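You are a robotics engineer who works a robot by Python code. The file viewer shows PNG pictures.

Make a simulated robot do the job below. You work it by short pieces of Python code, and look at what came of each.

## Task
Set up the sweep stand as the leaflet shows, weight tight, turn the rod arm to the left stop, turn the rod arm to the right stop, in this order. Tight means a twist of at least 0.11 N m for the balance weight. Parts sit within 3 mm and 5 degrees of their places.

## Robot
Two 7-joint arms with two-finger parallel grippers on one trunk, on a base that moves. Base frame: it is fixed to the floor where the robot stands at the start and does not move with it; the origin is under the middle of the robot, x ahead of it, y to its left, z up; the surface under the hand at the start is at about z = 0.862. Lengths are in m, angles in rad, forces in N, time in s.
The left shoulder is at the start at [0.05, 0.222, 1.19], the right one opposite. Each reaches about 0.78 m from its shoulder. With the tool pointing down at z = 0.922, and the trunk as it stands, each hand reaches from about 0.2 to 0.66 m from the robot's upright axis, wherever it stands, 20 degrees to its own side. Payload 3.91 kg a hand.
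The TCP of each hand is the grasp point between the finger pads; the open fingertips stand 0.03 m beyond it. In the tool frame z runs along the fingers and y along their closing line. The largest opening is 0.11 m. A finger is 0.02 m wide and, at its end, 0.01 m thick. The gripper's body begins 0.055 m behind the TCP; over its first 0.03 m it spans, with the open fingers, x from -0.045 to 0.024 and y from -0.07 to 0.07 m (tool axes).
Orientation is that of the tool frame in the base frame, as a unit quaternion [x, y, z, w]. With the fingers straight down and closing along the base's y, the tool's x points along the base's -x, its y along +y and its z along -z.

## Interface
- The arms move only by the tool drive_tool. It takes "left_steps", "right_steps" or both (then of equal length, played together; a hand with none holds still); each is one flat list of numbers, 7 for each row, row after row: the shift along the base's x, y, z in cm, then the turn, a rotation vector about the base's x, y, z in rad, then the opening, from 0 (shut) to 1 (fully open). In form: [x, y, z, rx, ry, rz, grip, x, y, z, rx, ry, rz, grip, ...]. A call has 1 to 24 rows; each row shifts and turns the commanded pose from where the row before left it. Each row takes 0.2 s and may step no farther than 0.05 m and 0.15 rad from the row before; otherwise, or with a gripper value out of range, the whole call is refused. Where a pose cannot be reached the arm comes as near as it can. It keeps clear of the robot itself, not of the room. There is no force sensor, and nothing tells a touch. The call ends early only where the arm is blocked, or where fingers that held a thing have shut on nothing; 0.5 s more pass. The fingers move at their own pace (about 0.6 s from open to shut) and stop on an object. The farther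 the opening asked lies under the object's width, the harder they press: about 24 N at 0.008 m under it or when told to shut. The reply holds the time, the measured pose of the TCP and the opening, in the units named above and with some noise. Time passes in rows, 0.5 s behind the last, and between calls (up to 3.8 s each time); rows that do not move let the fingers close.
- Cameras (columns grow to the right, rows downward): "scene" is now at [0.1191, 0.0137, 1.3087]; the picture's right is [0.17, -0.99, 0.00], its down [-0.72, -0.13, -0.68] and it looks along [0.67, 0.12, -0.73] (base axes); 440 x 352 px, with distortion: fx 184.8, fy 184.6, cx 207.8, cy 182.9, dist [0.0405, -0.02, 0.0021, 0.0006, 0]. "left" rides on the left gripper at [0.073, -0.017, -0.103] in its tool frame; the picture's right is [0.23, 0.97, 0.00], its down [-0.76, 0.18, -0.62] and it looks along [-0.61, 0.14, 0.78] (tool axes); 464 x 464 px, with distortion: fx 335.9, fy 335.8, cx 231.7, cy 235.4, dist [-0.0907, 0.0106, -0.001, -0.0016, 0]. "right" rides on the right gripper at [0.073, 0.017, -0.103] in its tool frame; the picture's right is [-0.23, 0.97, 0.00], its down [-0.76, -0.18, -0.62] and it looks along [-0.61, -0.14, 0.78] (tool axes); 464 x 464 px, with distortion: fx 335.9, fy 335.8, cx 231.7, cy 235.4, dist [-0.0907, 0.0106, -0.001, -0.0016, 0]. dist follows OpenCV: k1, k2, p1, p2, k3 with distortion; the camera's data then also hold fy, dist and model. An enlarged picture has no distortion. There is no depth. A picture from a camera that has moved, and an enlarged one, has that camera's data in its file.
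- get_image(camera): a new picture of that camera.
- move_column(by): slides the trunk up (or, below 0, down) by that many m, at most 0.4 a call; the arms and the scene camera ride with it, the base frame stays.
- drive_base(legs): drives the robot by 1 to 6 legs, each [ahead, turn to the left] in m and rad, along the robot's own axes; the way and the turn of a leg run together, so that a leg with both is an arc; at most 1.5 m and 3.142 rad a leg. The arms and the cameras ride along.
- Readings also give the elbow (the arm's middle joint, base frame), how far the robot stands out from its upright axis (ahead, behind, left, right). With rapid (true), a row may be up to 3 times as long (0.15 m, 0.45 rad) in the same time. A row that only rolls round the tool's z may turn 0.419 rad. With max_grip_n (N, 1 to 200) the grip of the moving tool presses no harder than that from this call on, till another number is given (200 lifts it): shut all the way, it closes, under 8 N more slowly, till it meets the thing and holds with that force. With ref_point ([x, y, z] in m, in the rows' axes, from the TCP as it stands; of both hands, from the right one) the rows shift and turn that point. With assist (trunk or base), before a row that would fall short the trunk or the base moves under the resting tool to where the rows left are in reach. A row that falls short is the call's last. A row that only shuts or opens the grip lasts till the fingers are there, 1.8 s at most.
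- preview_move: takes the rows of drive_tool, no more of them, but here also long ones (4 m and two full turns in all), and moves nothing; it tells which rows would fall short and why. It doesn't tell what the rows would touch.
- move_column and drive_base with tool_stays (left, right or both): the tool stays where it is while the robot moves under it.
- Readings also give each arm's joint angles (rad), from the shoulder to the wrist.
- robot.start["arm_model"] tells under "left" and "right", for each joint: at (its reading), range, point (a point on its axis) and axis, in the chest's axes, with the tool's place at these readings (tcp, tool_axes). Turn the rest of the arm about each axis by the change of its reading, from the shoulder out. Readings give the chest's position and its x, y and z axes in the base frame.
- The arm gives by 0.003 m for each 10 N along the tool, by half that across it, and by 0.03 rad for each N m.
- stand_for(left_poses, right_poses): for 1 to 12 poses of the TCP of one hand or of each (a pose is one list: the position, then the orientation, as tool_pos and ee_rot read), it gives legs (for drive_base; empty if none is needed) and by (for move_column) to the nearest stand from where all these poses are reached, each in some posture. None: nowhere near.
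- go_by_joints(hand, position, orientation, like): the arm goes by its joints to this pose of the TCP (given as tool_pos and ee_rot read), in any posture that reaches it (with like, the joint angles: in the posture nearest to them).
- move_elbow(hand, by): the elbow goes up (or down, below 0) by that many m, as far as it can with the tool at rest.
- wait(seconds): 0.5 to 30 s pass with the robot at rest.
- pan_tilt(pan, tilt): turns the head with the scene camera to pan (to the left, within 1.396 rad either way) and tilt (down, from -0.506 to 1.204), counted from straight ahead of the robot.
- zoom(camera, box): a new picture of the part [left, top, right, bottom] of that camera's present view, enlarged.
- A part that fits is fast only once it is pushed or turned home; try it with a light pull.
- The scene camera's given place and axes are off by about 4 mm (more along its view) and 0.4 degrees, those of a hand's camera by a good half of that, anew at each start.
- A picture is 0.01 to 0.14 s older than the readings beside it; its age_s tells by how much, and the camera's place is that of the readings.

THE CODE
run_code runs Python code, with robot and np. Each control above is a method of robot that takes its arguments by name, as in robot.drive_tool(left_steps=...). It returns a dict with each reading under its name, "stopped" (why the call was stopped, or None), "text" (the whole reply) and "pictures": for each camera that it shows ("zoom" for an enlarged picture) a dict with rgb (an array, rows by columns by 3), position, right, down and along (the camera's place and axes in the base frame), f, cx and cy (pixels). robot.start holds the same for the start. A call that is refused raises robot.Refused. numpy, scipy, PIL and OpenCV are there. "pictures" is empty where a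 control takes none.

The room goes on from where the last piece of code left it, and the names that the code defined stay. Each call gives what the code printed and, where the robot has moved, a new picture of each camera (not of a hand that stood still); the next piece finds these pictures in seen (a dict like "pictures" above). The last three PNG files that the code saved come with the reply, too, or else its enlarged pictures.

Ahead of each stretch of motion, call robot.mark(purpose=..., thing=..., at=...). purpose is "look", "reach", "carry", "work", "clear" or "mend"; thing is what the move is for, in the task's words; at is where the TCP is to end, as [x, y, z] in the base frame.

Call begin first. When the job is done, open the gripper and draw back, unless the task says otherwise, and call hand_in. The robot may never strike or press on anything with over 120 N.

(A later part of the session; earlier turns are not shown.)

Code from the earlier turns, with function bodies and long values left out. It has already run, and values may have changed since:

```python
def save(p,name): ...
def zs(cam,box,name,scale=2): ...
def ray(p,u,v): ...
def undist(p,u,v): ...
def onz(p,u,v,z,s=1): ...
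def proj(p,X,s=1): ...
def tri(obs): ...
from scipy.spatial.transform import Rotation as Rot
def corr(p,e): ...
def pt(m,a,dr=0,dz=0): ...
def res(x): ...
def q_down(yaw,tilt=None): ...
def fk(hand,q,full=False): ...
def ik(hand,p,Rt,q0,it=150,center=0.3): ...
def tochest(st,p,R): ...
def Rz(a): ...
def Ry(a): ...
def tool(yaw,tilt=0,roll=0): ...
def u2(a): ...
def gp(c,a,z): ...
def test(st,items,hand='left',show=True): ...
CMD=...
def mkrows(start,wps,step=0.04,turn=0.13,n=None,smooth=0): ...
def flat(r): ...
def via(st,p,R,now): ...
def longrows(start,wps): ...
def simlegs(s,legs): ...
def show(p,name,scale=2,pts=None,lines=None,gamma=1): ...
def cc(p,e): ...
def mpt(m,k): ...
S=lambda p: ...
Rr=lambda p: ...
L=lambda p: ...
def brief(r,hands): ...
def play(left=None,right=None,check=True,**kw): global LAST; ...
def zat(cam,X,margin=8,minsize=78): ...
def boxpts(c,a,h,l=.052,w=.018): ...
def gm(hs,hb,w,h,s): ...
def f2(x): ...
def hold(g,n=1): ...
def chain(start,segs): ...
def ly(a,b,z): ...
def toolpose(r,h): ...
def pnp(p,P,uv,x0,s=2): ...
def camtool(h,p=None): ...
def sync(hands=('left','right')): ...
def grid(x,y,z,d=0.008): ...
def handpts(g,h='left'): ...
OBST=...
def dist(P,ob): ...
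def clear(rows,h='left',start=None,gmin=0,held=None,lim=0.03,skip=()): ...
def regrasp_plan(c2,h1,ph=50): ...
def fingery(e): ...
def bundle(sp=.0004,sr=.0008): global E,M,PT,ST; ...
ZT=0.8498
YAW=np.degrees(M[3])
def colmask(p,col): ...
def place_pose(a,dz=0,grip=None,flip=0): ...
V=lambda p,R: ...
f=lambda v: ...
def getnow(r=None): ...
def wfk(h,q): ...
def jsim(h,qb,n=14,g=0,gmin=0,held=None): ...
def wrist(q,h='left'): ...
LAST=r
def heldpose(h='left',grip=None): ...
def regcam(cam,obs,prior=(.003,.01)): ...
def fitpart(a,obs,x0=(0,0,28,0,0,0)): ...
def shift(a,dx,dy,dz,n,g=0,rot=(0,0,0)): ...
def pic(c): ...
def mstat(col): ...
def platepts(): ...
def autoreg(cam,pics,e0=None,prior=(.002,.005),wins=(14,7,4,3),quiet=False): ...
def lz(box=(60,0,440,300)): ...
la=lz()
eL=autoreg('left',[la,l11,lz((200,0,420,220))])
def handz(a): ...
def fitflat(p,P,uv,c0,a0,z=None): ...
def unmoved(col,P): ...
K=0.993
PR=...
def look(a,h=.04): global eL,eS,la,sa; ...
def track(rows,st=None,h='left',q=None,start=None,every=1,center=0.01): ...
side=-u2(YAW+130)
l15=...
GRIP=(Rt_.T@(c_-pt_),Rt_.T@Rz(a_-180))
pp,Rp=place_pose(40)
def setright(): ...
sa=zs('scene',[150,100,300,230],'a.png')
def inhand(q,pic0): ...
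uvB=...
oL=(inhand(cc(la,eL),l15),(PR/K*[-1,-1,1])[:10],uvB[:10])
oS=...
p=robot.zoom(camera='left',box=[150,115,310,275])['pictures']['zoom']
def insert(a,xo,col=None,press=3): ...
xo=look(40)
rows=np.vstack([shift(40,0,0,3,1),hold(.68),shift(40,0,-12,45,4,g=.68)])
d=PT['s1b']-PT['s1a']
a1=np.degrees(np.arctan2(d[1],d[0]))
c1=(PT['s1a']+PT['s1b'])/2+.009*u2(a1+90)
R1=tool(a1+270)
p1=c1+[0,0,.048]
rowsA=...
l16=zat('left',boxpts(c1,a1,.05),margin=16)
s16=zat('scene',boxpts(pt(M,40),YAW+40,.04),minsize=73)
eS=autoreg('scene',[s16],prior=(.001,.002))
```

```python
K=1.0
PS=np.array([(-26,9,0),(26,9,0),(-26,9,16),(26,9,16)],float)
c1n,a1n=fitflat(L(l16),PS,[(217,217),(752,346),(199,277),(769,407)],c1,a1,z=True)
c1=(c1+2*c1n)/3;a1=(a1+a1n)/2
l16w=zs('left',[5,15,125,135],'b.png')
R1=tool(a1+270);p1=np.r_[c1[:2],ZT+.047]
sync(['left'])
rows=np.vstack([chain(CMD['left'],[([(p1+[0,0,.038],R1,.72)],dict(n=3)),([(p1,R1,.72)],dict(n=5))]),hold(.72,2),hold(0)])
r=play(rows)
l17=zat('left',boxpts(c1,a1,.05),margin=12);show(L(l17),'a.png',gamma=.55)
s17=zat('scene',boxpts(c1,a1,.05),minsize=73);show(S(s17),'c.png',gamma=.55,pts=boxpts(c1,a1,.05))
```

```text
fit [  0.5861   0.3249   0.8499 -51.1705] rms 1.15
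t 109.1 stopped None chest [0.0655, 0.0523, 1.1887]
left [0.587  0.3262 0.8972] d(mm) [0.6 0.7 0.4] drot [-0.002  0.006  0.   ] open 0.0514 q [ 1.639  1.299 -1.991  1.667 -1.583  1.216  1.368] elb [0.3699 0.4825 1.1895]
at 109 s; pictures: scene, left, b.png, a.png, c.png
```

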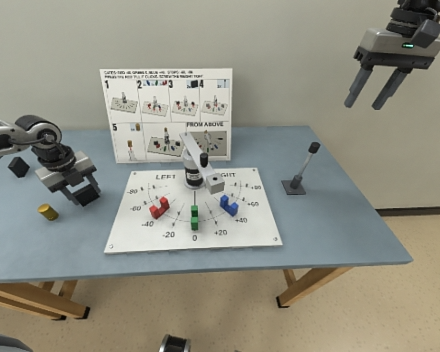

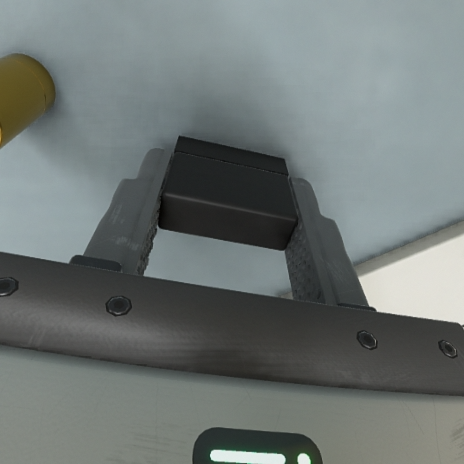

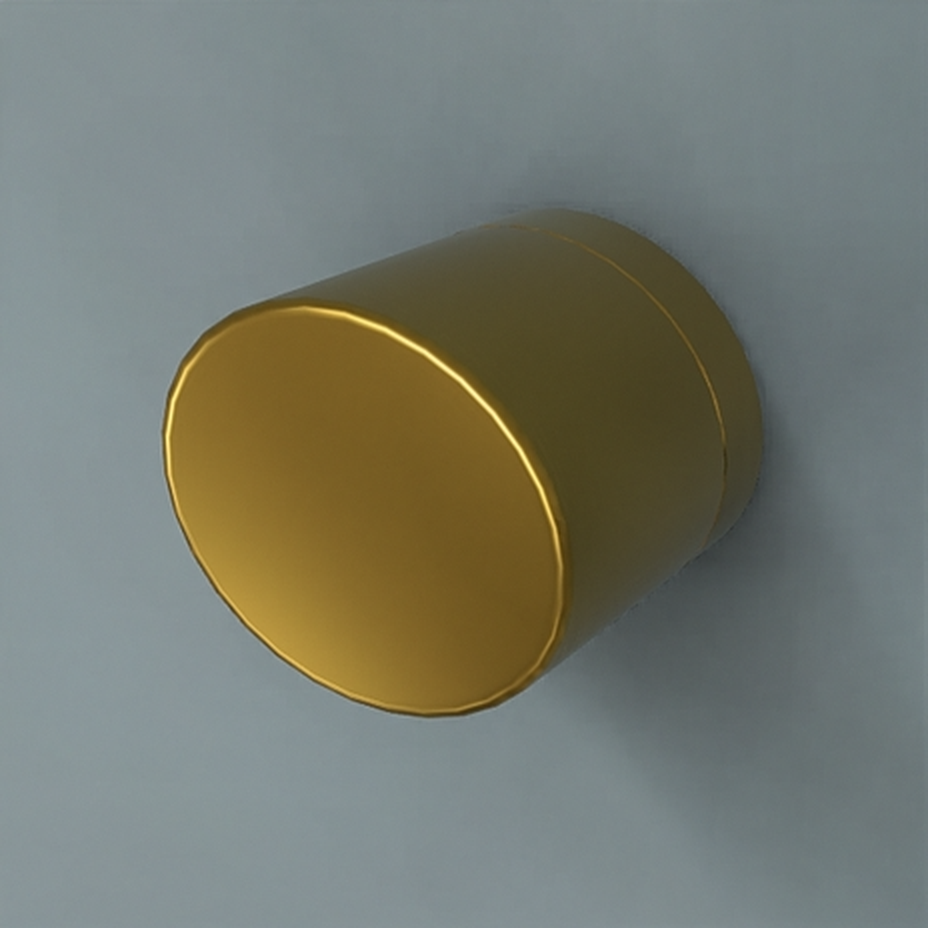

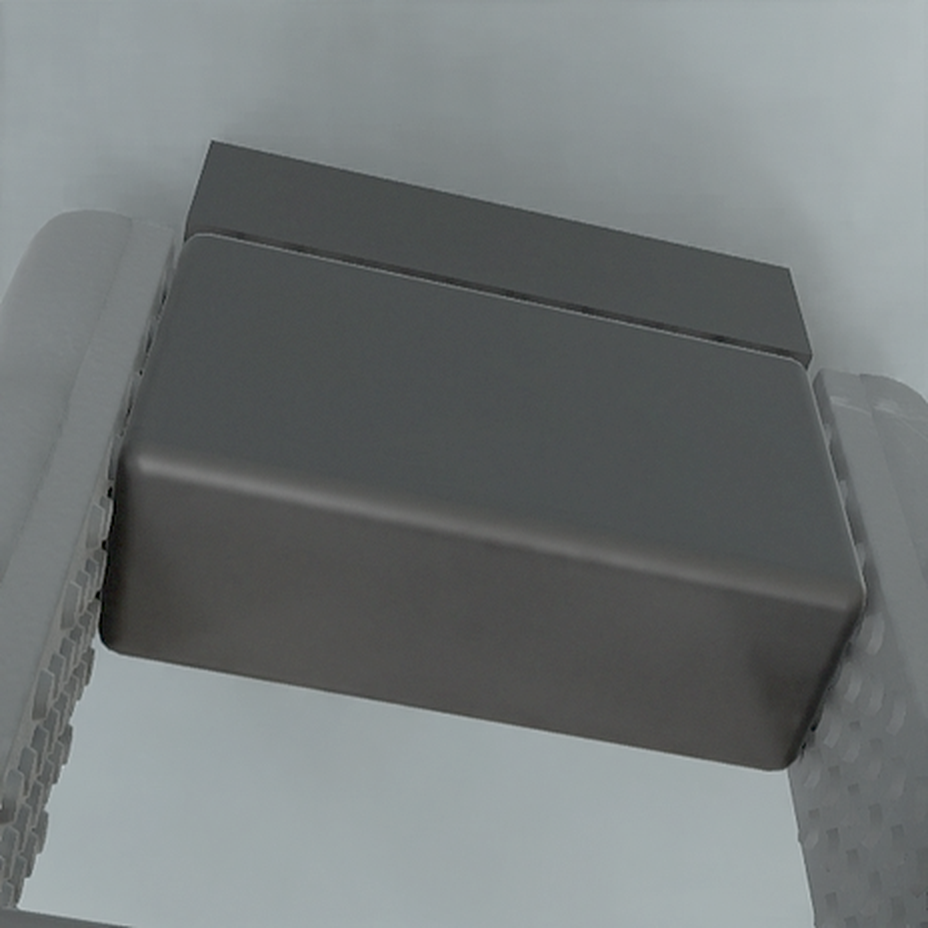

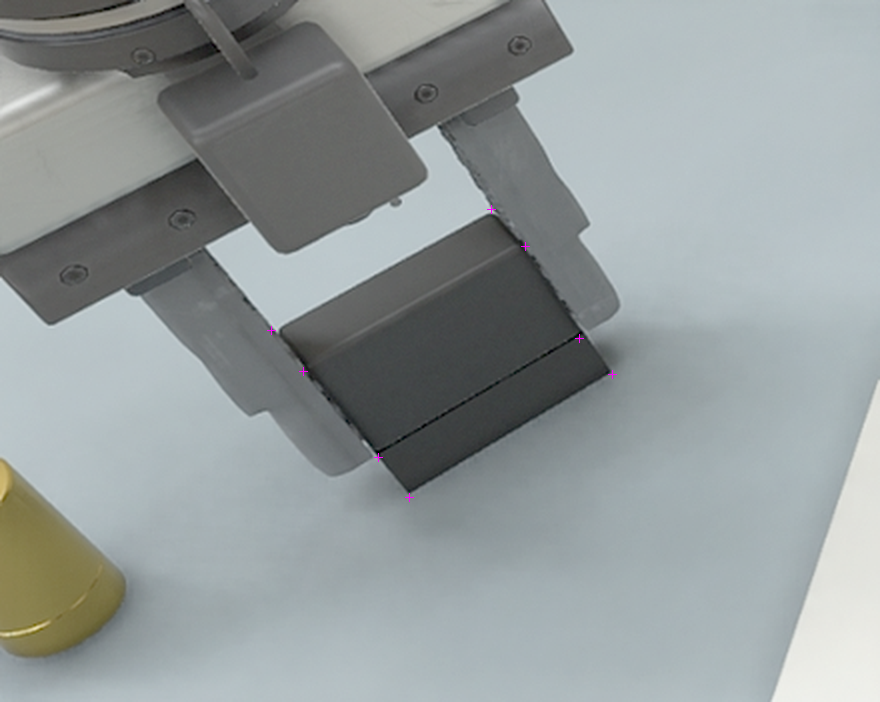

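```python
uvS1=[(211,140),(790,268),(186,224),(813,358)]
c_,a_=fitflat(L(l17),PS,uvS1,c1,a1)
pt_,Rt_=camtool('left',l17);GRIP=(Rt_.T@(c_-pt_),Rt_.T@Rz(a_+180));print(GRIP)
del OBST['stop1']
pp,Rp=place_pose(80);heldg=grid((-.026,.026),(-.009,.009),(0,.05))@GRIP[1].T+GRIP[0];print(pp)
p0,R0=CMD['left'][:2]
rows=chain(CMD['left'],[([(p0+[0,0,.03],R0,0)],dict(n=2)),([(p0+[-.005,-.04,.12],tool(214),0),([.565,.13,1.115],tool(195),0),([.56,-.06,1.12],tool(172),0),(pp+[0,0,.18],Rp,0)],dict(step=.04,smooth=1)),([(pp+[0,0,.05],Rp,0)],dict(n=5))])
rows2=mkrows([pp+[0,0,.05],Rp,0],[(pp+[0,0,.021],Rp,0)],n=3)
allr=np.vstack([rows,rows2]);print(len(allr));clear(allr,gmin=.47,held=heldg,lim=.04);track(allr,every=5)
```

```text
fit [  0.5879   0.3251   0.8505 -51.1087] rms 1.06
(array([0.0006, 0.0003, 0.0477]), array([[-0.    , -1.    , -0.0052],
       [-1.    ,  0.    , -0.0007],
       [ 0.0007,  0.0052, -1.    ]]))
[ 0.5633 -0.1411  0.9096]
25
clear: {('finger', 'table'): (24, 1), ('finger', 'weight'): (36, 1), ('held', 'table'): (6, 1), ('held', 'handle'): (38, 15), ('held', 'plate'): (21, 25), ('finger', 'plate'): (39, 25)}
5 [ 1.87  1.25 -1.85  1.79 -1.48  1.55  1.42] err 0.000 ext 0.398 dq 0.06 elb [0.37 0.47 1.22]
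10 [ 1.97  0.81 -1.73  1.68 -1.29  1.67  1.42] err 0.000 ext 0.420 dq 0.10 elb [0.44 0.37 1.27]
15 [ 1.88  0.22 -1.68  1.19 -1.27  1.64  1.13] err 0.000 ext 0.507 dq 0.13 elb [0.46 0.2  1.28]
20 [ 1.69 -0.03 -1.76  0.9  -1.36  1.5   0.96] err 0.000 ext 0.544 dq 0.04 elb [0.45 0.12 1.22]
25 [ 1.55 -0.05 -1.82  0.87 -1.42  1.37  0.95] err 0.000 ext 0.548 dq 0.02 elb [0.45 0.12 1.18]
forearm: {}
at 109 s; pictures: none, as the robot has not moved
```

```python
rows=chain(CMD['left'],[([(p0+[0,0,.03],R0,0)],dict(n=2)),([(p0+[-.005,-.04,.12],tool(214),0),([.565,.13,1.115],tool(195),0),([.56,-.06,1.12],tool(172),0),(pp+[0,0,.18],Rp,0)],dict(n=15,smooth=1)),([(pp+[0,0,.055],Rp,0)],dict(n=4)),([(pp+[0,0,.022],Rp,0)],dict(n=3))])
robot.mark(purpose='carry',thing='right stop',at=list(pp))
r=play(rows);xo=look(80)
show(cc(sa,eS),'c.png',gamma=.55)
```

```text
t 114.3 stopped None chest [0.0639, 0.0518, 1.1878]
left [ 0.5637 -0.1421  0.9323] d(mm) [ 0.4 -1.   0.7] drot [0.005 0.002 0.003] open 0.0514 q [ 1.543 -0.058 -1.803  0.859 -1.436  1.388  0.955] elb [0.4489 0.1158 1.1748]
left autoreg [-0.0004 -0.0003 -0.0004 -0.0033  0.0004 -0.0001] n 88 mad 0.2
offset [ 0.16 -0.43 23.52  0.24 -0.25  0.39]
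scene autoreg [-0.0002 -0.0003 -0.001  -0.0003  0.0002 -0.0011] n 89 mad 0.26
at 114 s; pictures: scene, left, a.png, b.png, c.png
```

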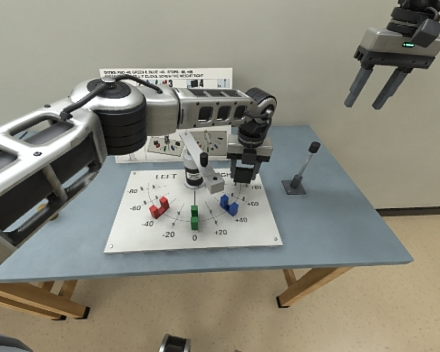

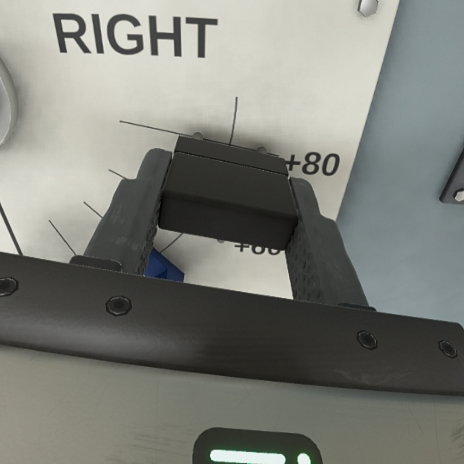

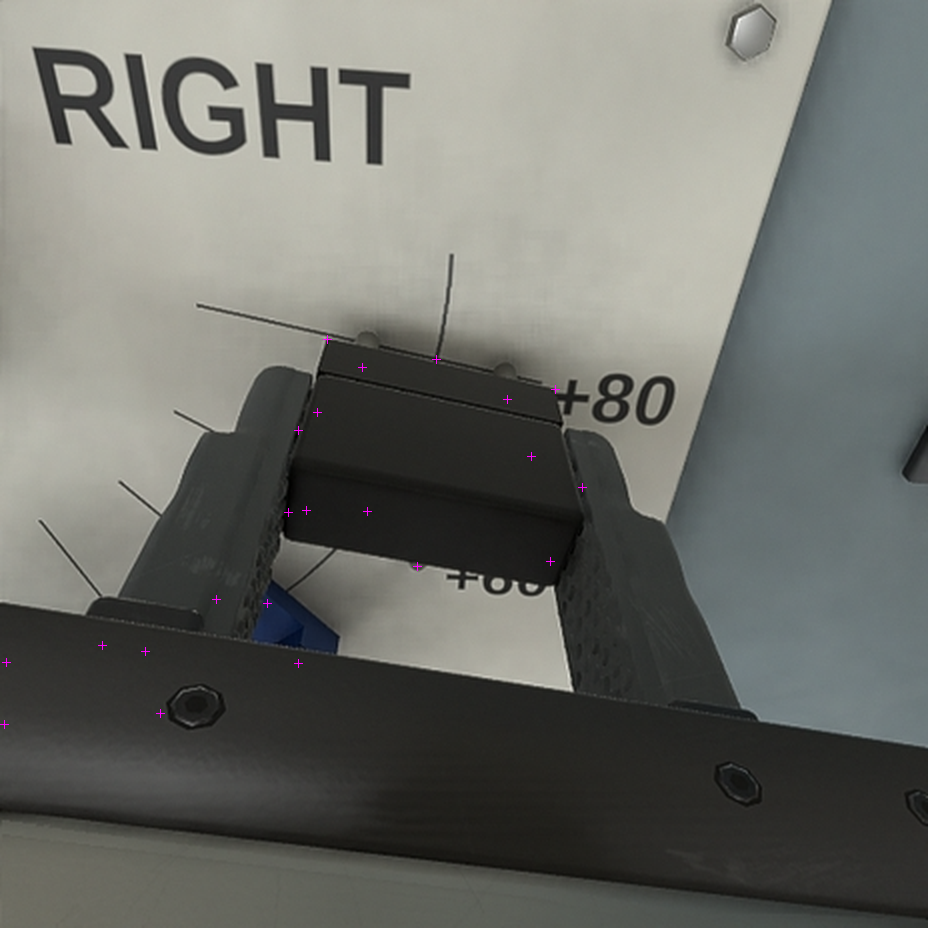

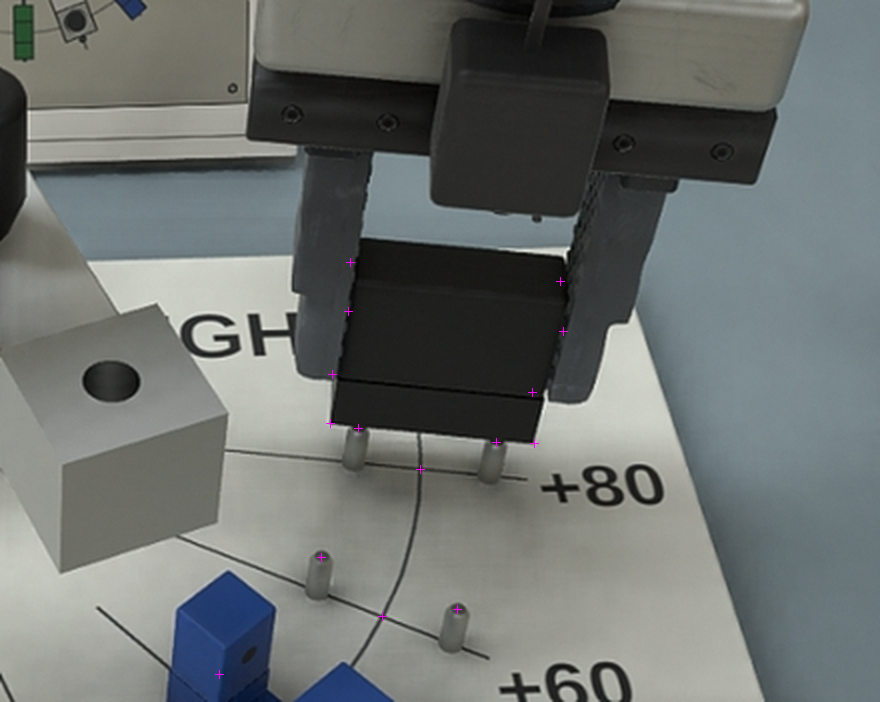

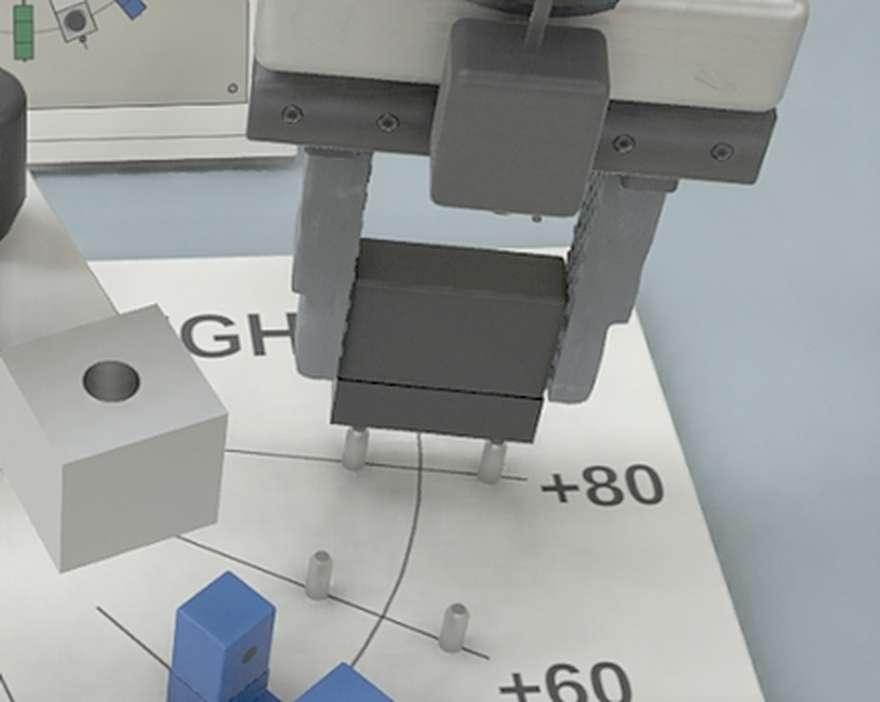

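```python
_m=mstat
def mstat(col):
    if col!='black': return _m(col)
    g=np.asarray(pic('left')['rgb']).astype(float).mean(2)[100:280,205:225].mean(1);d=np.diff(g)
    return np.array([100+d[:70].argmin(),170+d[70:].argmax(),0.])
robot.mark(purpose='work',thing='right stop',at=list(pp))
insert(80,np.array([.1,-.5,23.7,0,0,0]),'black');xo=look(80,.05)
```

```text
t 115.5 stopped None chest [0.0639, 0.0518, 1.1878]
left [ 0.5639 -0.1403  0.918 ] d(mm) [1.1 0.8 1.1] drot [0.005 0.002 0.001] open 0.0514 q [ 1.515 -0.065 -1.813  0.843 -1.449  1.365  0.949] elb [0.4493 0.1154 1.1675]
t 116.5 stopped None chest [0.0649, 0.0528, 1.1893]
left [ 0.5632 -0.1416  0.9093] d(mm) [ 0.4 -0.5  4.4] drot [-0.002 -0.001  0.003] open 0.0514 q [ 1.499 -0.066 -1.819  0.838 -1.456  1.346  0.946] elb [0.449  0.1159 1.1609]
[138. 237.   0.] [142. 237.   0.]
left autoreg [ 0.0002 -0.0007 -0.     -0.0044 -0.0009 -0.0025] n 65 mad 0.22
offset [-0.24  0.2  -0.07  0.2   0.04  0.22]
scene autoreg [-0.0001 -0.     -0.0011 -0.0002  0.0001 -0.0015] n 82 mad 0.19
at 117 s; pictures: scene, left, a.png, b.png
```

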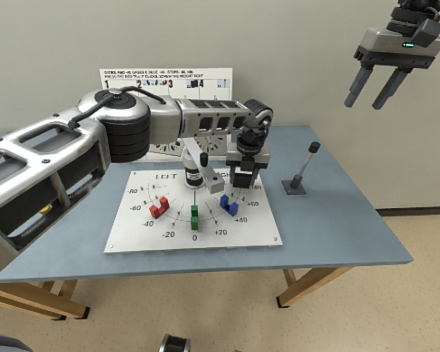

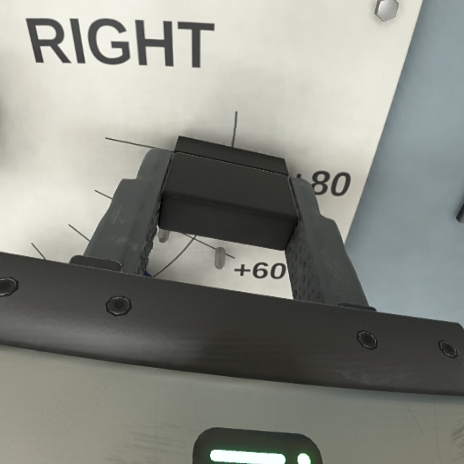

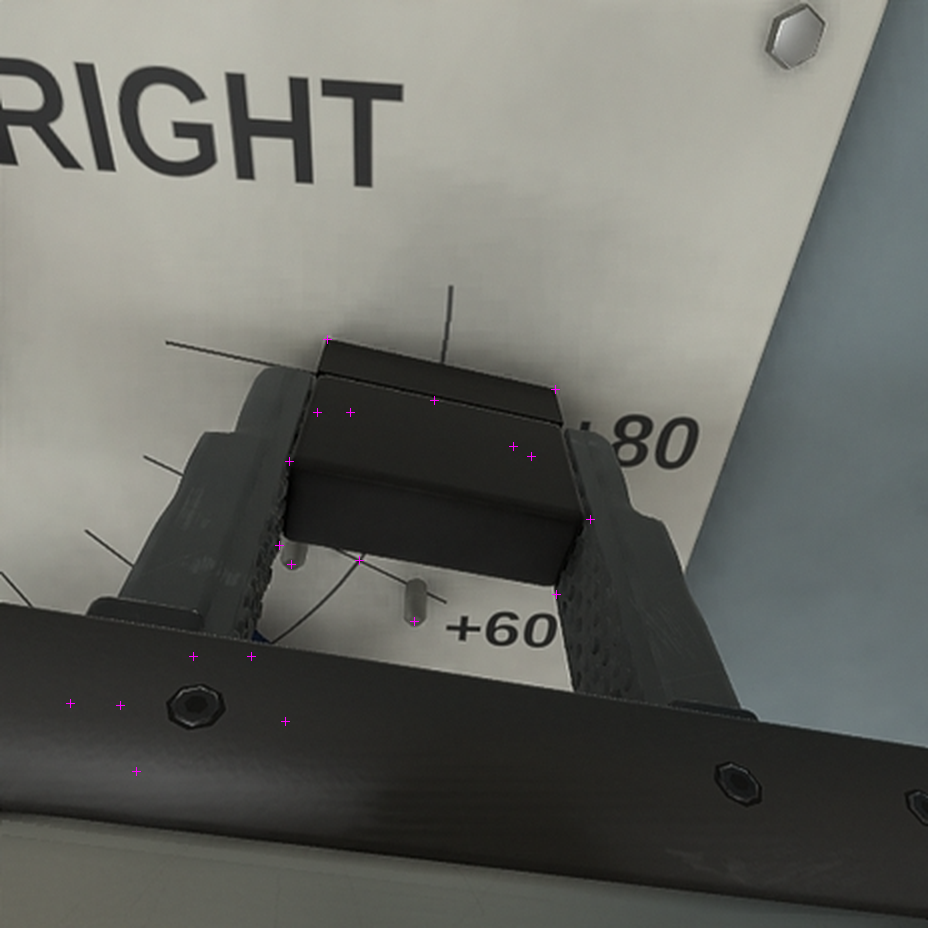

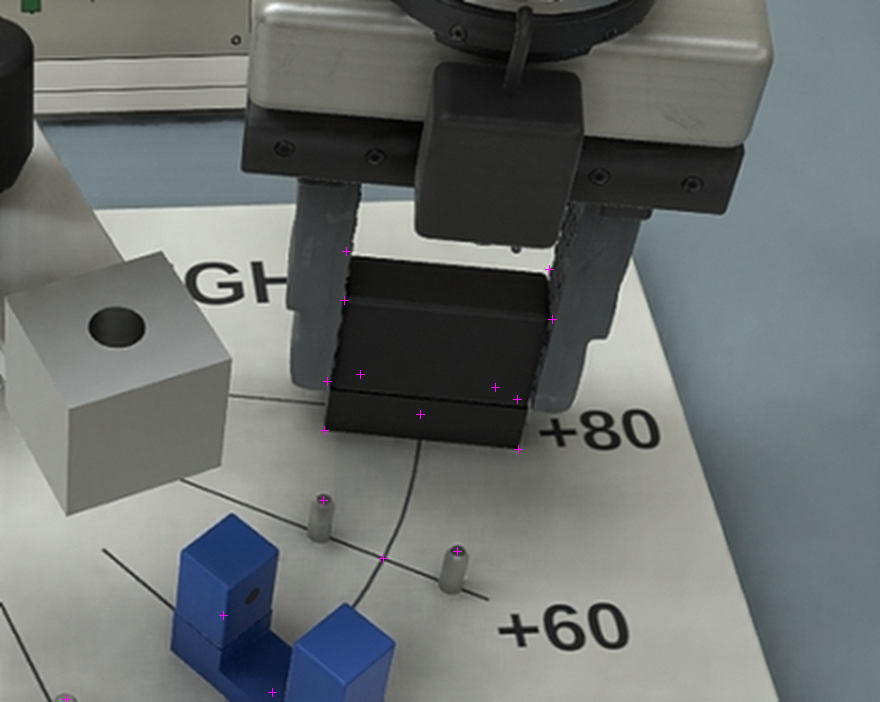

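```python
OBST['stopR']=(pt(M,80),YAW+80,(.052,.018,.05));NOW=getnow()
d=PT['s2c']-PT['s2b'];a2=np.degrees(np.arctan2(d[1],d[0]));c2=(PT['s2c']+PT['s2b'])/2+.009*u2(a2+90);c2[2]=ZT;print(c2,a2)
OBST['stop2']=(c2,a2,(.052,.018,.05))
t2=44;R2=tool(a2,t2,180);p2=c2-.017*u2(a2)+[0,0,.040]
g2=(R2.T@(c2-p2),R2.T@Rz(a2));pp2,Rp2=place_pose(-60,grip=g2)
p0,R0=CMD['left'][:2]
wl=[(p0+[0,0,.17],R0,.68),([.56,-.06,1.11],tool(168),.6),([.58,.15,1.10],tool(0,8,175),.55),([.66,.42,1.02],tool(3,28,180),.5),(p2+[-.01,0,.07],R2,.46),(p2,R2,.46),(p2+[-.01,0,.06],R2,0),([.63,.38,.98],tool(-25,30,180),0),(pp2+[0,.03,.06],Rp2,0),(pp2,Rp2,0),(pp2,Rp2,.32),(pp2+[0,0,.05],Rp2,.32)]
rows=longrows(CMD['left'],wl);track(rows);clear(mkrows(CMD['left'],wl,step=.02),gmin=.165)
print(robot.preview_move(left_steps=flat(rows))['text'])
```

```text
[0.7506 0.5821 0.8498] 4.925678970658087
1 [ 1.78 -0.05 -1.69  0.86 -1.33  1.62  0.94] err 0.000 ext 0.549 dq 0.28 elb [0.45 0.12 1.25]
2 [ 1.87  0.26 -1.67  1.25 -1.29  1.64  1.1 ] err 0.000 ext 0.499 dq 0.39 elb [0.47 0.21 1.27]
3 [ 1.95  0.94 -1.74  1.8  -1.45  1.61  1.08] err 0.000 ext 0.395 dq 0.68 elb [0.43 0.41 1.26]
4 [ 1.85  1.55 -1.86  1.67 -1.82  1.14  0.55] err 0.000 ext 0.422 dq 0.61 elb [0.3  0.52 1.19]
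5 [ 1.64  1.47 -2.02  1.04 -1.28  0.48 -0.12] err 0.000 ext 0.529 dq 0.67 elb [0.32 0.51 1.18]
6 [ 1.31  1.31 -1.96  0.82 -0.78  0.33 -0.48] err 0.000 ext 0.553 dq 0.50 elb [0.36 0.49 1.16]
7 [ 1.66  1.45 -2.09  1.02 -1.21  0.44 -0.15] err 0.000 ext 0.530 dq 0.43 elb [0.33 0.51 1.18]
8 [ 1.85  1.64 -1.98  1.77 -1.63  0.92  0.03] err 0.000 ext 0.402 dq 0.75 elb [0.28 0.53 1.18]
9 [ 1.76  1.53 -2.1   2.13 -1.47  0.54 -0.39] err 0.000 ext 0.320 dq 0.42 elb [0.31 0.52 1.19]
10 [ 1.63  1.34 -2.19  2.05 -1.74  0.3  -0.14] err 0.000 ext 0.338 dq 0.27 elb [0.36 0.49 1.18]
11 [ 1.63  1.34 -2.19  2.05 -1.74  0.3  -0.14] err 0.000 ext 0.338 dq 0.00 elb [0.36 0.49 1.18]
12 [ 1.74  1.41 -2.13  2.13 -1.63  0.46 -0.18] err 0.000 ext 0.319 dq 0.16 elb [0.34 0.5  1.19]
forearm: {}
clear: {('finger', 'plate'): (20, 79), ('finger', 'stopR'): (-8, 1), ('finger', 'stop2'): (0, 53), ('finger', 'table'): (11, 51), ('finger', 'red'): (13, 80)}
every row is in reach
at 117 s; pictures: scene
```

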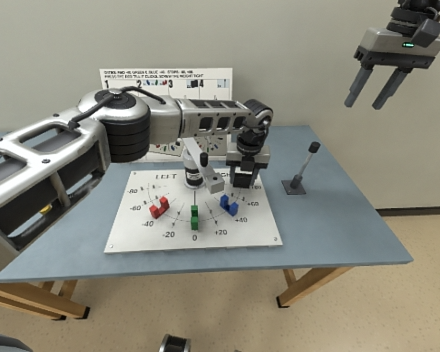

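```python
robot.mark(purpose='clear',thing='right stop',at=list(p0+[0,0,.05]))
r=play(np.vstack([shift(80,0,0,3,1),hold(.68),shift(80,0,0,45,3,g=.68)]))
rows=mkrows(CMD['left'],[(p0+[0,0,.17],R0,.68),([.56,-.06,1.11],tool(168),.6),([.58,.15,1.10],tool(0,8,175),.55),([.66,.42,1.03],tool(3,28,180),.5),(p2+[-.012,0,.07],R2,.48)],step=.042,smooth=1)
print(len(rows));clear(rows,lim=.04)
robot.mark(purpose='reach',thing='left stop',at=list(p2))
r=play(rows)
l18=zat('left',boxpts(c2,a2,.05),margin=16);show(L(l18),'a.png',pts=boxpts(c2,a2,.05),gamma=.55)
s18=zat('scene',boxpts(pt(M,80),YAW+80,.05),minsize=73);eS=autoreg('scene',[s18],prior=(.001,.002));show(cc(s18,eS),'b.png',pts=np.vstack([boxpts(pt(M,80),YAW+80,.05),PT['hole']]))
```

```text
t 118.1 stopped None chest [0.0654, 0.0526, 1.1892]
left [ 0.5624 -0.1403  0.9538] d(mm) [-0.4  0.8  0.9] drot [-0.002 -0.001  0.003] open 0.0743 q [ 1.581 -0.038 -1.784  0.899 -1.426  1.414  0.97 ] elb [0.4566 0.1239 1.1885]
22
clear: {('finger', 'stopR'): (33, 1), ('finger', 'stop2'): (35, 22)}
t 123.1 stopped None chest [0.0646, 0.0514, 1.1884]
left [0.7217 0.5819 0.9616] d(mm) [0.  1.3 1.8] drot [0.008 0.001 0.001] open 0.0545 q [ 1.604  1.482 -1.972  1.047 -1.311  0.49  -0.101] elb [0.3218 0.5117 1.1818]
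scene autoreg [-0.0002 -0.0004 -0.0019  0.0004  0.     -0.002 ] n 84 mad 0.21
at 123 s; pictures: scene, left, a.png, b.png
```

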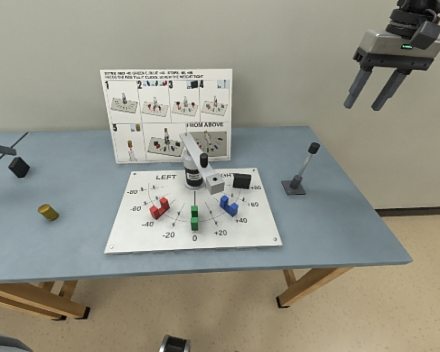

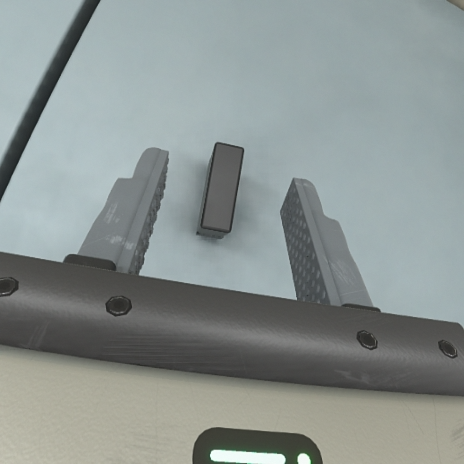

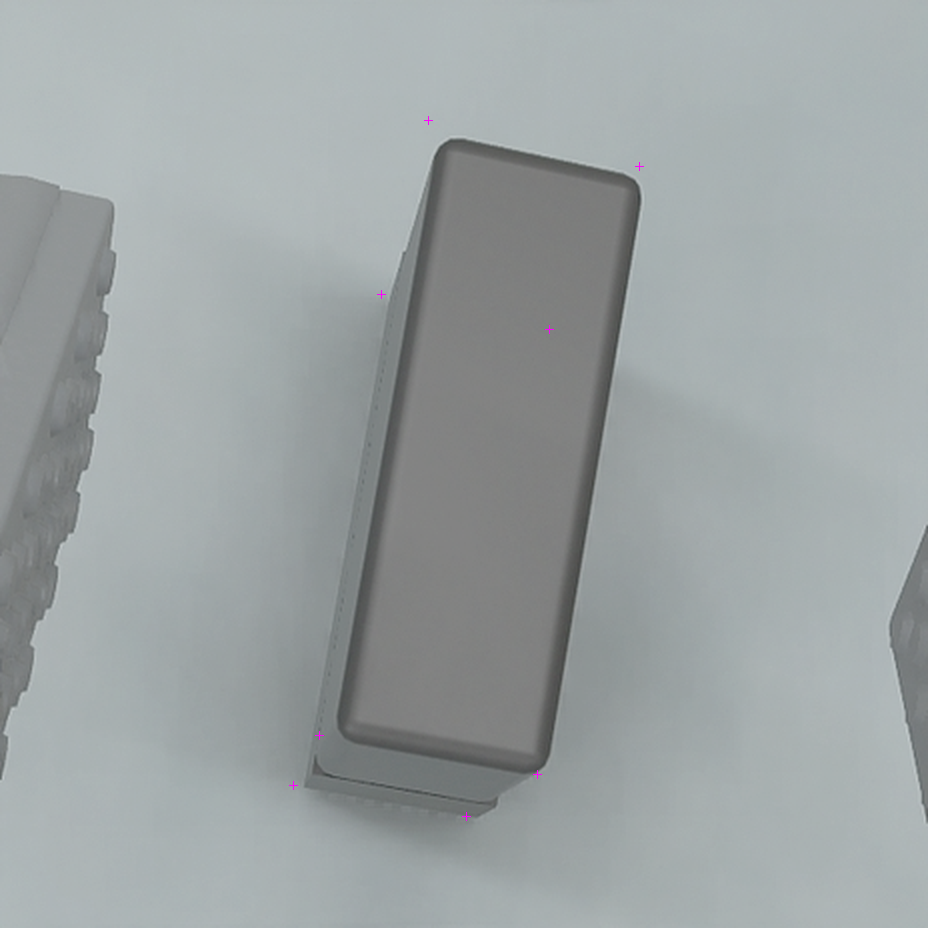

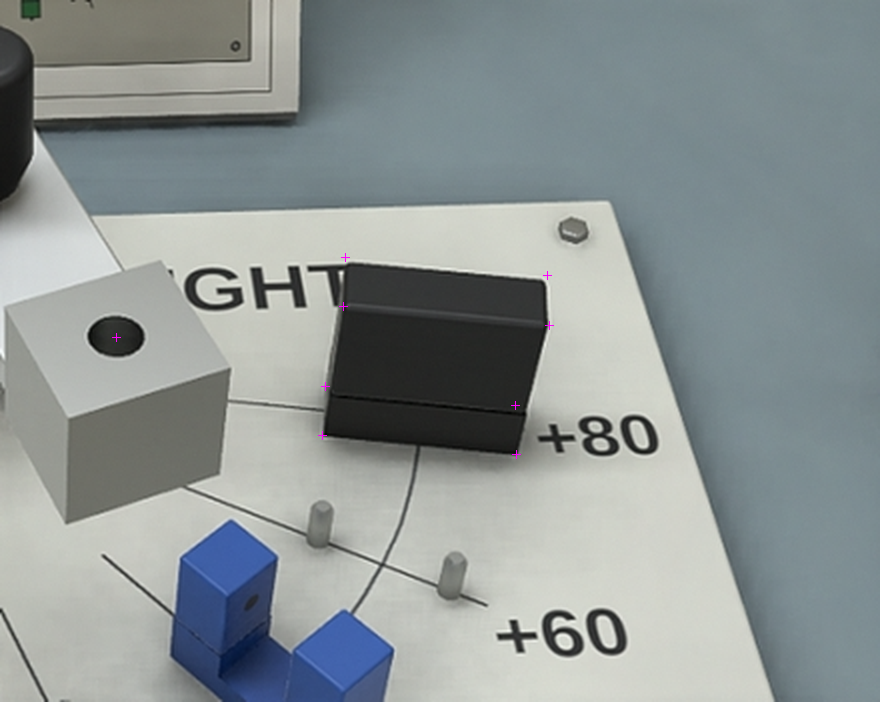

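```python
c2,a2=fitflat(L(l18),[(-26,9,0),(-26,-9,0),(-26,-9,16),(-26,9,16),(26,9,16)],[(304,786),(478,818),(496,806),(312,772),(403,252)],c2,a2,z=True)
R2=tool(a2,t2,180);p2=np.r_[c2[:2],ZT+.040]-.017*u2(a2)
sync(['left'])
rows=chain(CMD['left'],[([(p2+[-.002,0,.045],R2,.48)],dict(n=3)),([(p2,R2,.48)],dict(n=8))])
r=play(rows)
p=pic('left');g=np.asarray(p['rgb']).astype(float).mean(2);uv_=proj(L(p),boxpts(c2,a2,.05,.04,.008)[4:]).round().astype(int);uo=proj(L(p),c2+.04*u2(a2)+[0,0,.05]).round().astype(int)[0]
vals=g[uv_[:,1],uv_[:,0]];print(vals,g[uo[1],uo[0]])
if vals.max()<0.72*g[uo[1],uo[0]]: r=play(hold(0))
l19=zat('left',boxpts(c2,a2,.05),margin=12);show(L(l19),'a.png',gamma=.55,pts=boxpts(c2,a2,.05))
```

```text
fit [0.7508 0.581  0.8493 5.0708] rms 1.04
t 125.6 stopped None chest [0.0647, 0.0515, 1.1885]
left [0.7342 0.5793 0.8894] d(mm) [ 0.4 -0.2 -0.4] drot [-0.004  0.003 -0.004] open 0.0545 q [ 1.264  1.316 -1.883  0.827 -0.843  0.34  -0.438] elb [0.3545 0.4908 1.1552]
[104.6667  80.3333  83.     105.6667] 170.66666666666666
t 126.4 stopped None chest [0.0647, 0.0515, 1.1885]
left [0.7342 0.5793 0.8894] d(mm) [ 0.4 -0.2 -0.4] drot [-0.005  0.    -0.002] open 0.0174 q [ 1.265  1.316 -1.883  0.827 -0.845  0.339 -0.438] elb [0.3545 0.4908 1.1552]
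at 126 s; pictures: scene, left, a.png
```

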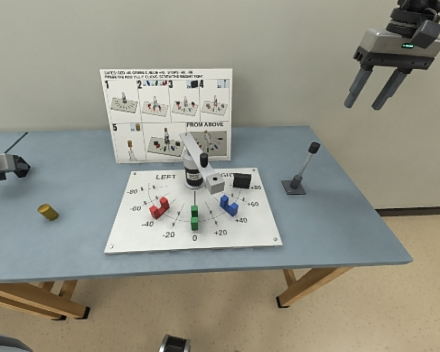

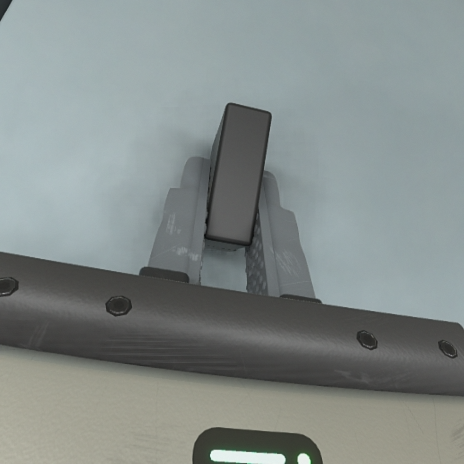

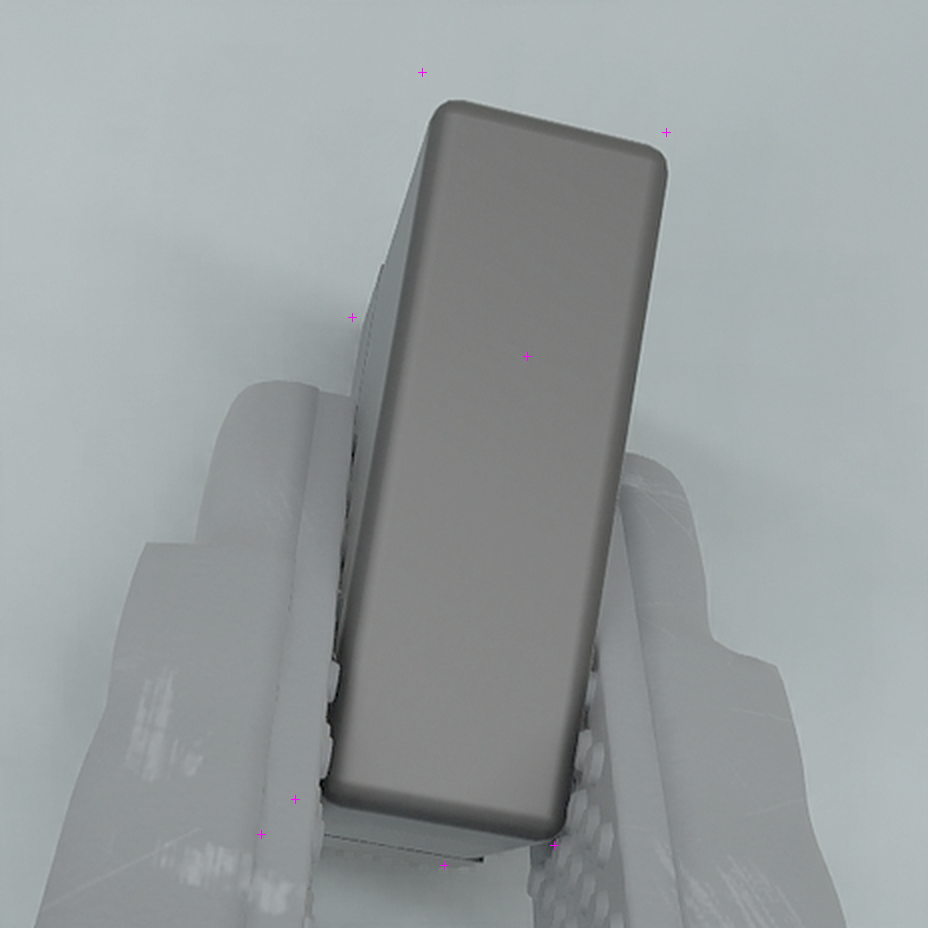

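```python
PS2=[(26,9,16),(-26,-9,16),(-26,-9,0),(26,9,47),(26,-9,47),(-26,9,47),(-26,-9,47.5)];uvS2=[(382,264),(482,862),(451,867),(434,95),(670,150),(320,802),(561,845)]
c_,a_=fitflat(L(l19),PS2,uvS2,c2,a2,z=True)
c_,a_=fitflat(L(l19),PS2[:3],uvS2[:3],c2,a2,z=True)
pt_,Rt_=camtool('left',l19);GRIP=(Rt_.T@(c_-pt_),Rt_.T@Rz(a_));print(GRIP)
del OBST['stop2']
pp,Rp=place_pose(-60);heldg=grid((-.026,.026),(-.009,.009),(0,.05))@GRIP[1].T+GRIP[0];print(pp)
p0,R0=CMD['left'][:2]
rows=chain(CMD['left'],[([(p0+[-.005,-.002,.03],R0,0)],dict(n=3)),([(p0+[-.03,-.04,.07],tool(0,40,180),0),([.64,.38,.98],tool(-25,34,180),0),(pp+[0.008,.04,.055],Rp,0)],dict(step=.033,smooth=1)),([(pp+[0,0.005,.034],Rp,0),(pp+[0,0,.022],Rp,0)],dict(n=4))])
print(len(rows));clear(rows,gmin=.16,held=heldg)
robot.mark(purpose='carry',thing='left stop',at=list(pp))
r=play(rows);xo=look(-60,.05)
show(cc(sa,eS),'c.png',gamma=.55)
```

```text
fit [0.7511 0.5797 0.8489 5.1332] rms 3.45
fit [0.7508 0.5798 0.8486 4.8352] rms 1.49
(array([-0.015 , -0.    ,  0.0406]), array([[ 0.7216,  0.0039,  0.6923],
       [ 0.0018, -1.    ,  0.0037],
       [ 0.6923, -0.0014, -0.7216]]))
[0.5377 0.1555 0.9016]
21
clear: {('finger', 'table'): (16, 1), ('held', 'table'): (5, 1), ('finger', 'red'): (22, 21), ('held', 'red'): (25, 21), ('held', 'plate'): (22, 21)}
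t 131.0 stopped None chest [0.0648, 0.0515, 1.1888]
left [0.5371 0.1544 0.9221] d(mm) [-0.6 -1.1 -1.5] drot [-0.004  0.006  0.005] open 0.0174 q [ 1.656  1.375 -2.149  2.093 -1.689  0.379 -0.154] elb [0.3513 0.4938 1.1842]
left autoreg [ 0.0002 -0.0004 -0.0006 -0.0006 -0.0008 -0.0001] n 400 mad 0.19
offset [-0.48 -2.34 21.88  0.12  0.01 -0.35]
scene autoreg [ 0.0003 -0.0007  0.0003 -0.0012 -0.0007 -0.0011] n 82 mad 0.17
at 131 s; pictures: scene, left, a.png, b.png, c.png
```

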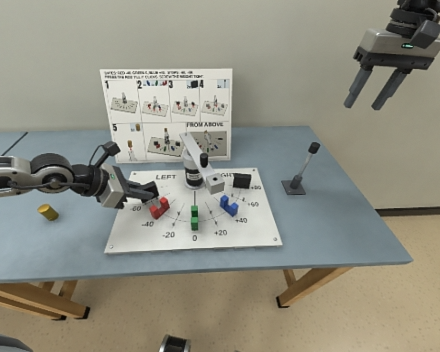

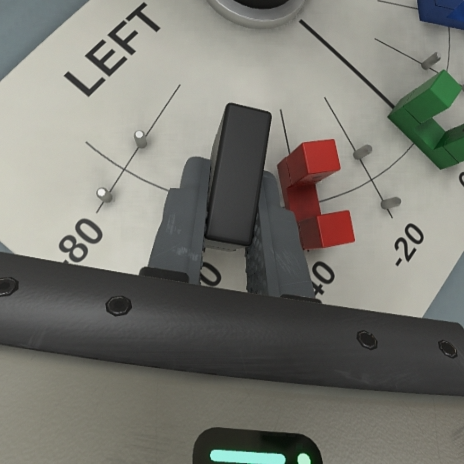

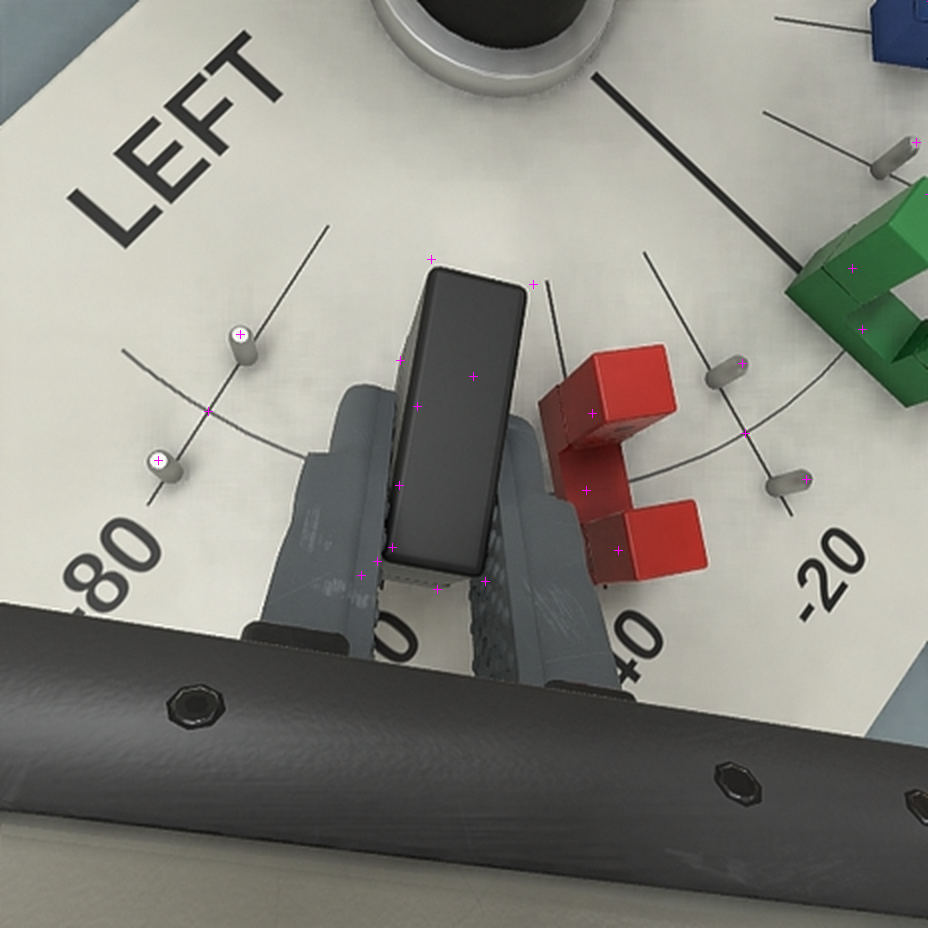

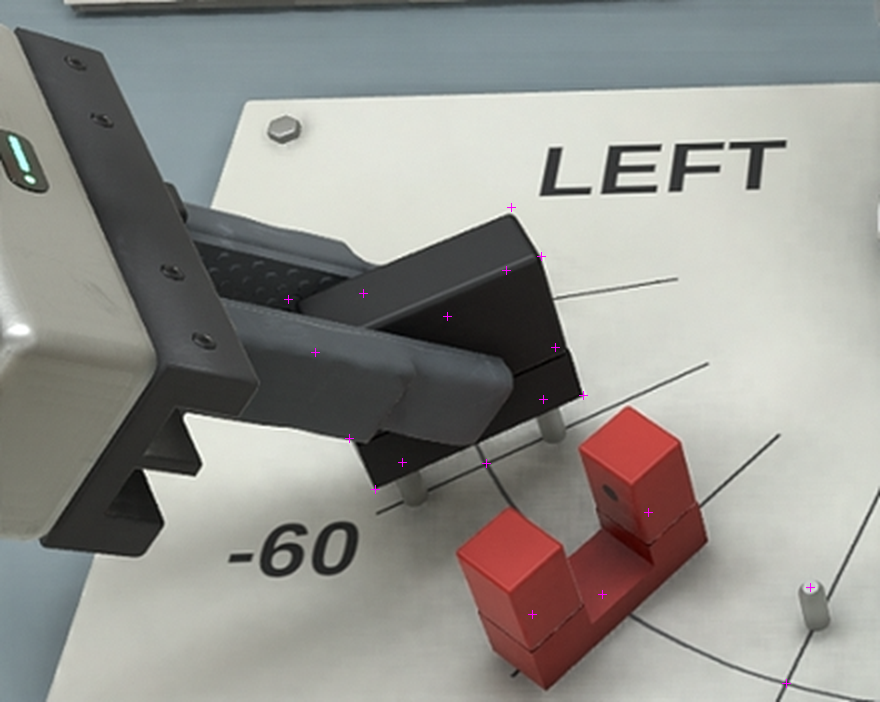

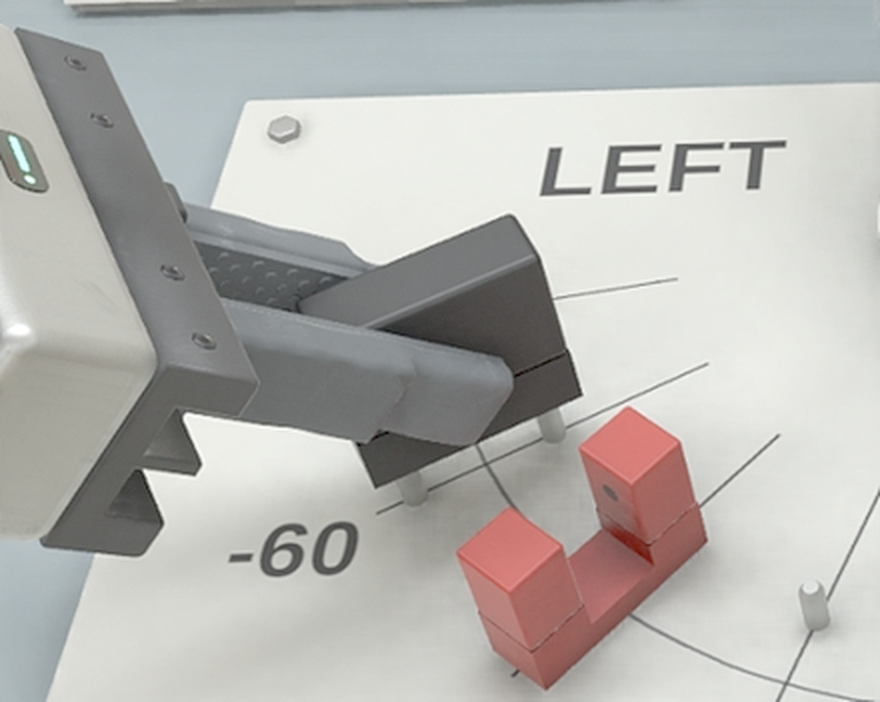

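```python
robot.mark(purpose='work',thing='left stop',at=list(pp))
r=play(shift(-60,.5,2.2,-4.2,2));xo=look(-60,.05)
if np.abs(xo[:2]).max()<1.0:
    xo[3:]=0
    insert(-60,xo);xo=look(-60,.05)
```

```text
t 131.8 stopped None chest [0.0647, 0.0515, 1.1888]
left [0.5397 0.1556 0.9184] d(mm) [-0.2 -0.3 -1. ] drot [-0.001  0.006  0.003] open 0.0174 q [ 1.646  1.368 -2.15   2.079 -1.679  0.367 -0.169] elb [0.3488 0.4952 1.1872]
left autoreg [ 0.0008 -0.0002 -0.0005 -0.0001 -0.0002 -0.0003] n 365 mad 0.17
offset [-0.59  0.16 17.76  0.15  0.04 -0.35]
scene autoreg [ 0.0003 -0.0008  0.0003 -0.0015 -0.0007 -0.0009] n 89 mad 0.16
t 133.1 stopped None chest [0.0648, 0.0515, 1.1888]
left [0.5386 0.1556 0.9097] d(mm) [-1.4  0.3 -0.9] drot [-0.004  0.006  0.005] open 0.0174 q [ 1.623  1.354 -2.155  2.063 -1.695  0.34  -0.162] elb [0.3528 0.494  1.1836]
t 134.1 stopped None chest [0.0643, 0.0517, 1.1889]
left [0.5391 0.1559 0.9006] d(mm) [-0.9  0.6  2. ] drot [-0.004  0.001  0.003] open 0.0174 q [ 1.593  1.337 -2.161  2.046 -1.723  0.304 -0.148] elb [0.3567 0.4899 1.18  ]
[0. 0. 0.] 
left autoreg [ 0.0004 -0.0005 -0.0002 -0.0031 -0.0001 -0.0009] n 357 mad 0.2
offset [ 0.11  0.1  -0.01  0.11 -0.11 -0.32]
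scene autoreg [ 0.0002 -0.0009  0.0008 -0.0014 -0.0006 -0.0019] n 91 mad 0.24
at 134 s; pictures: scene, left, a.png, b.png
```

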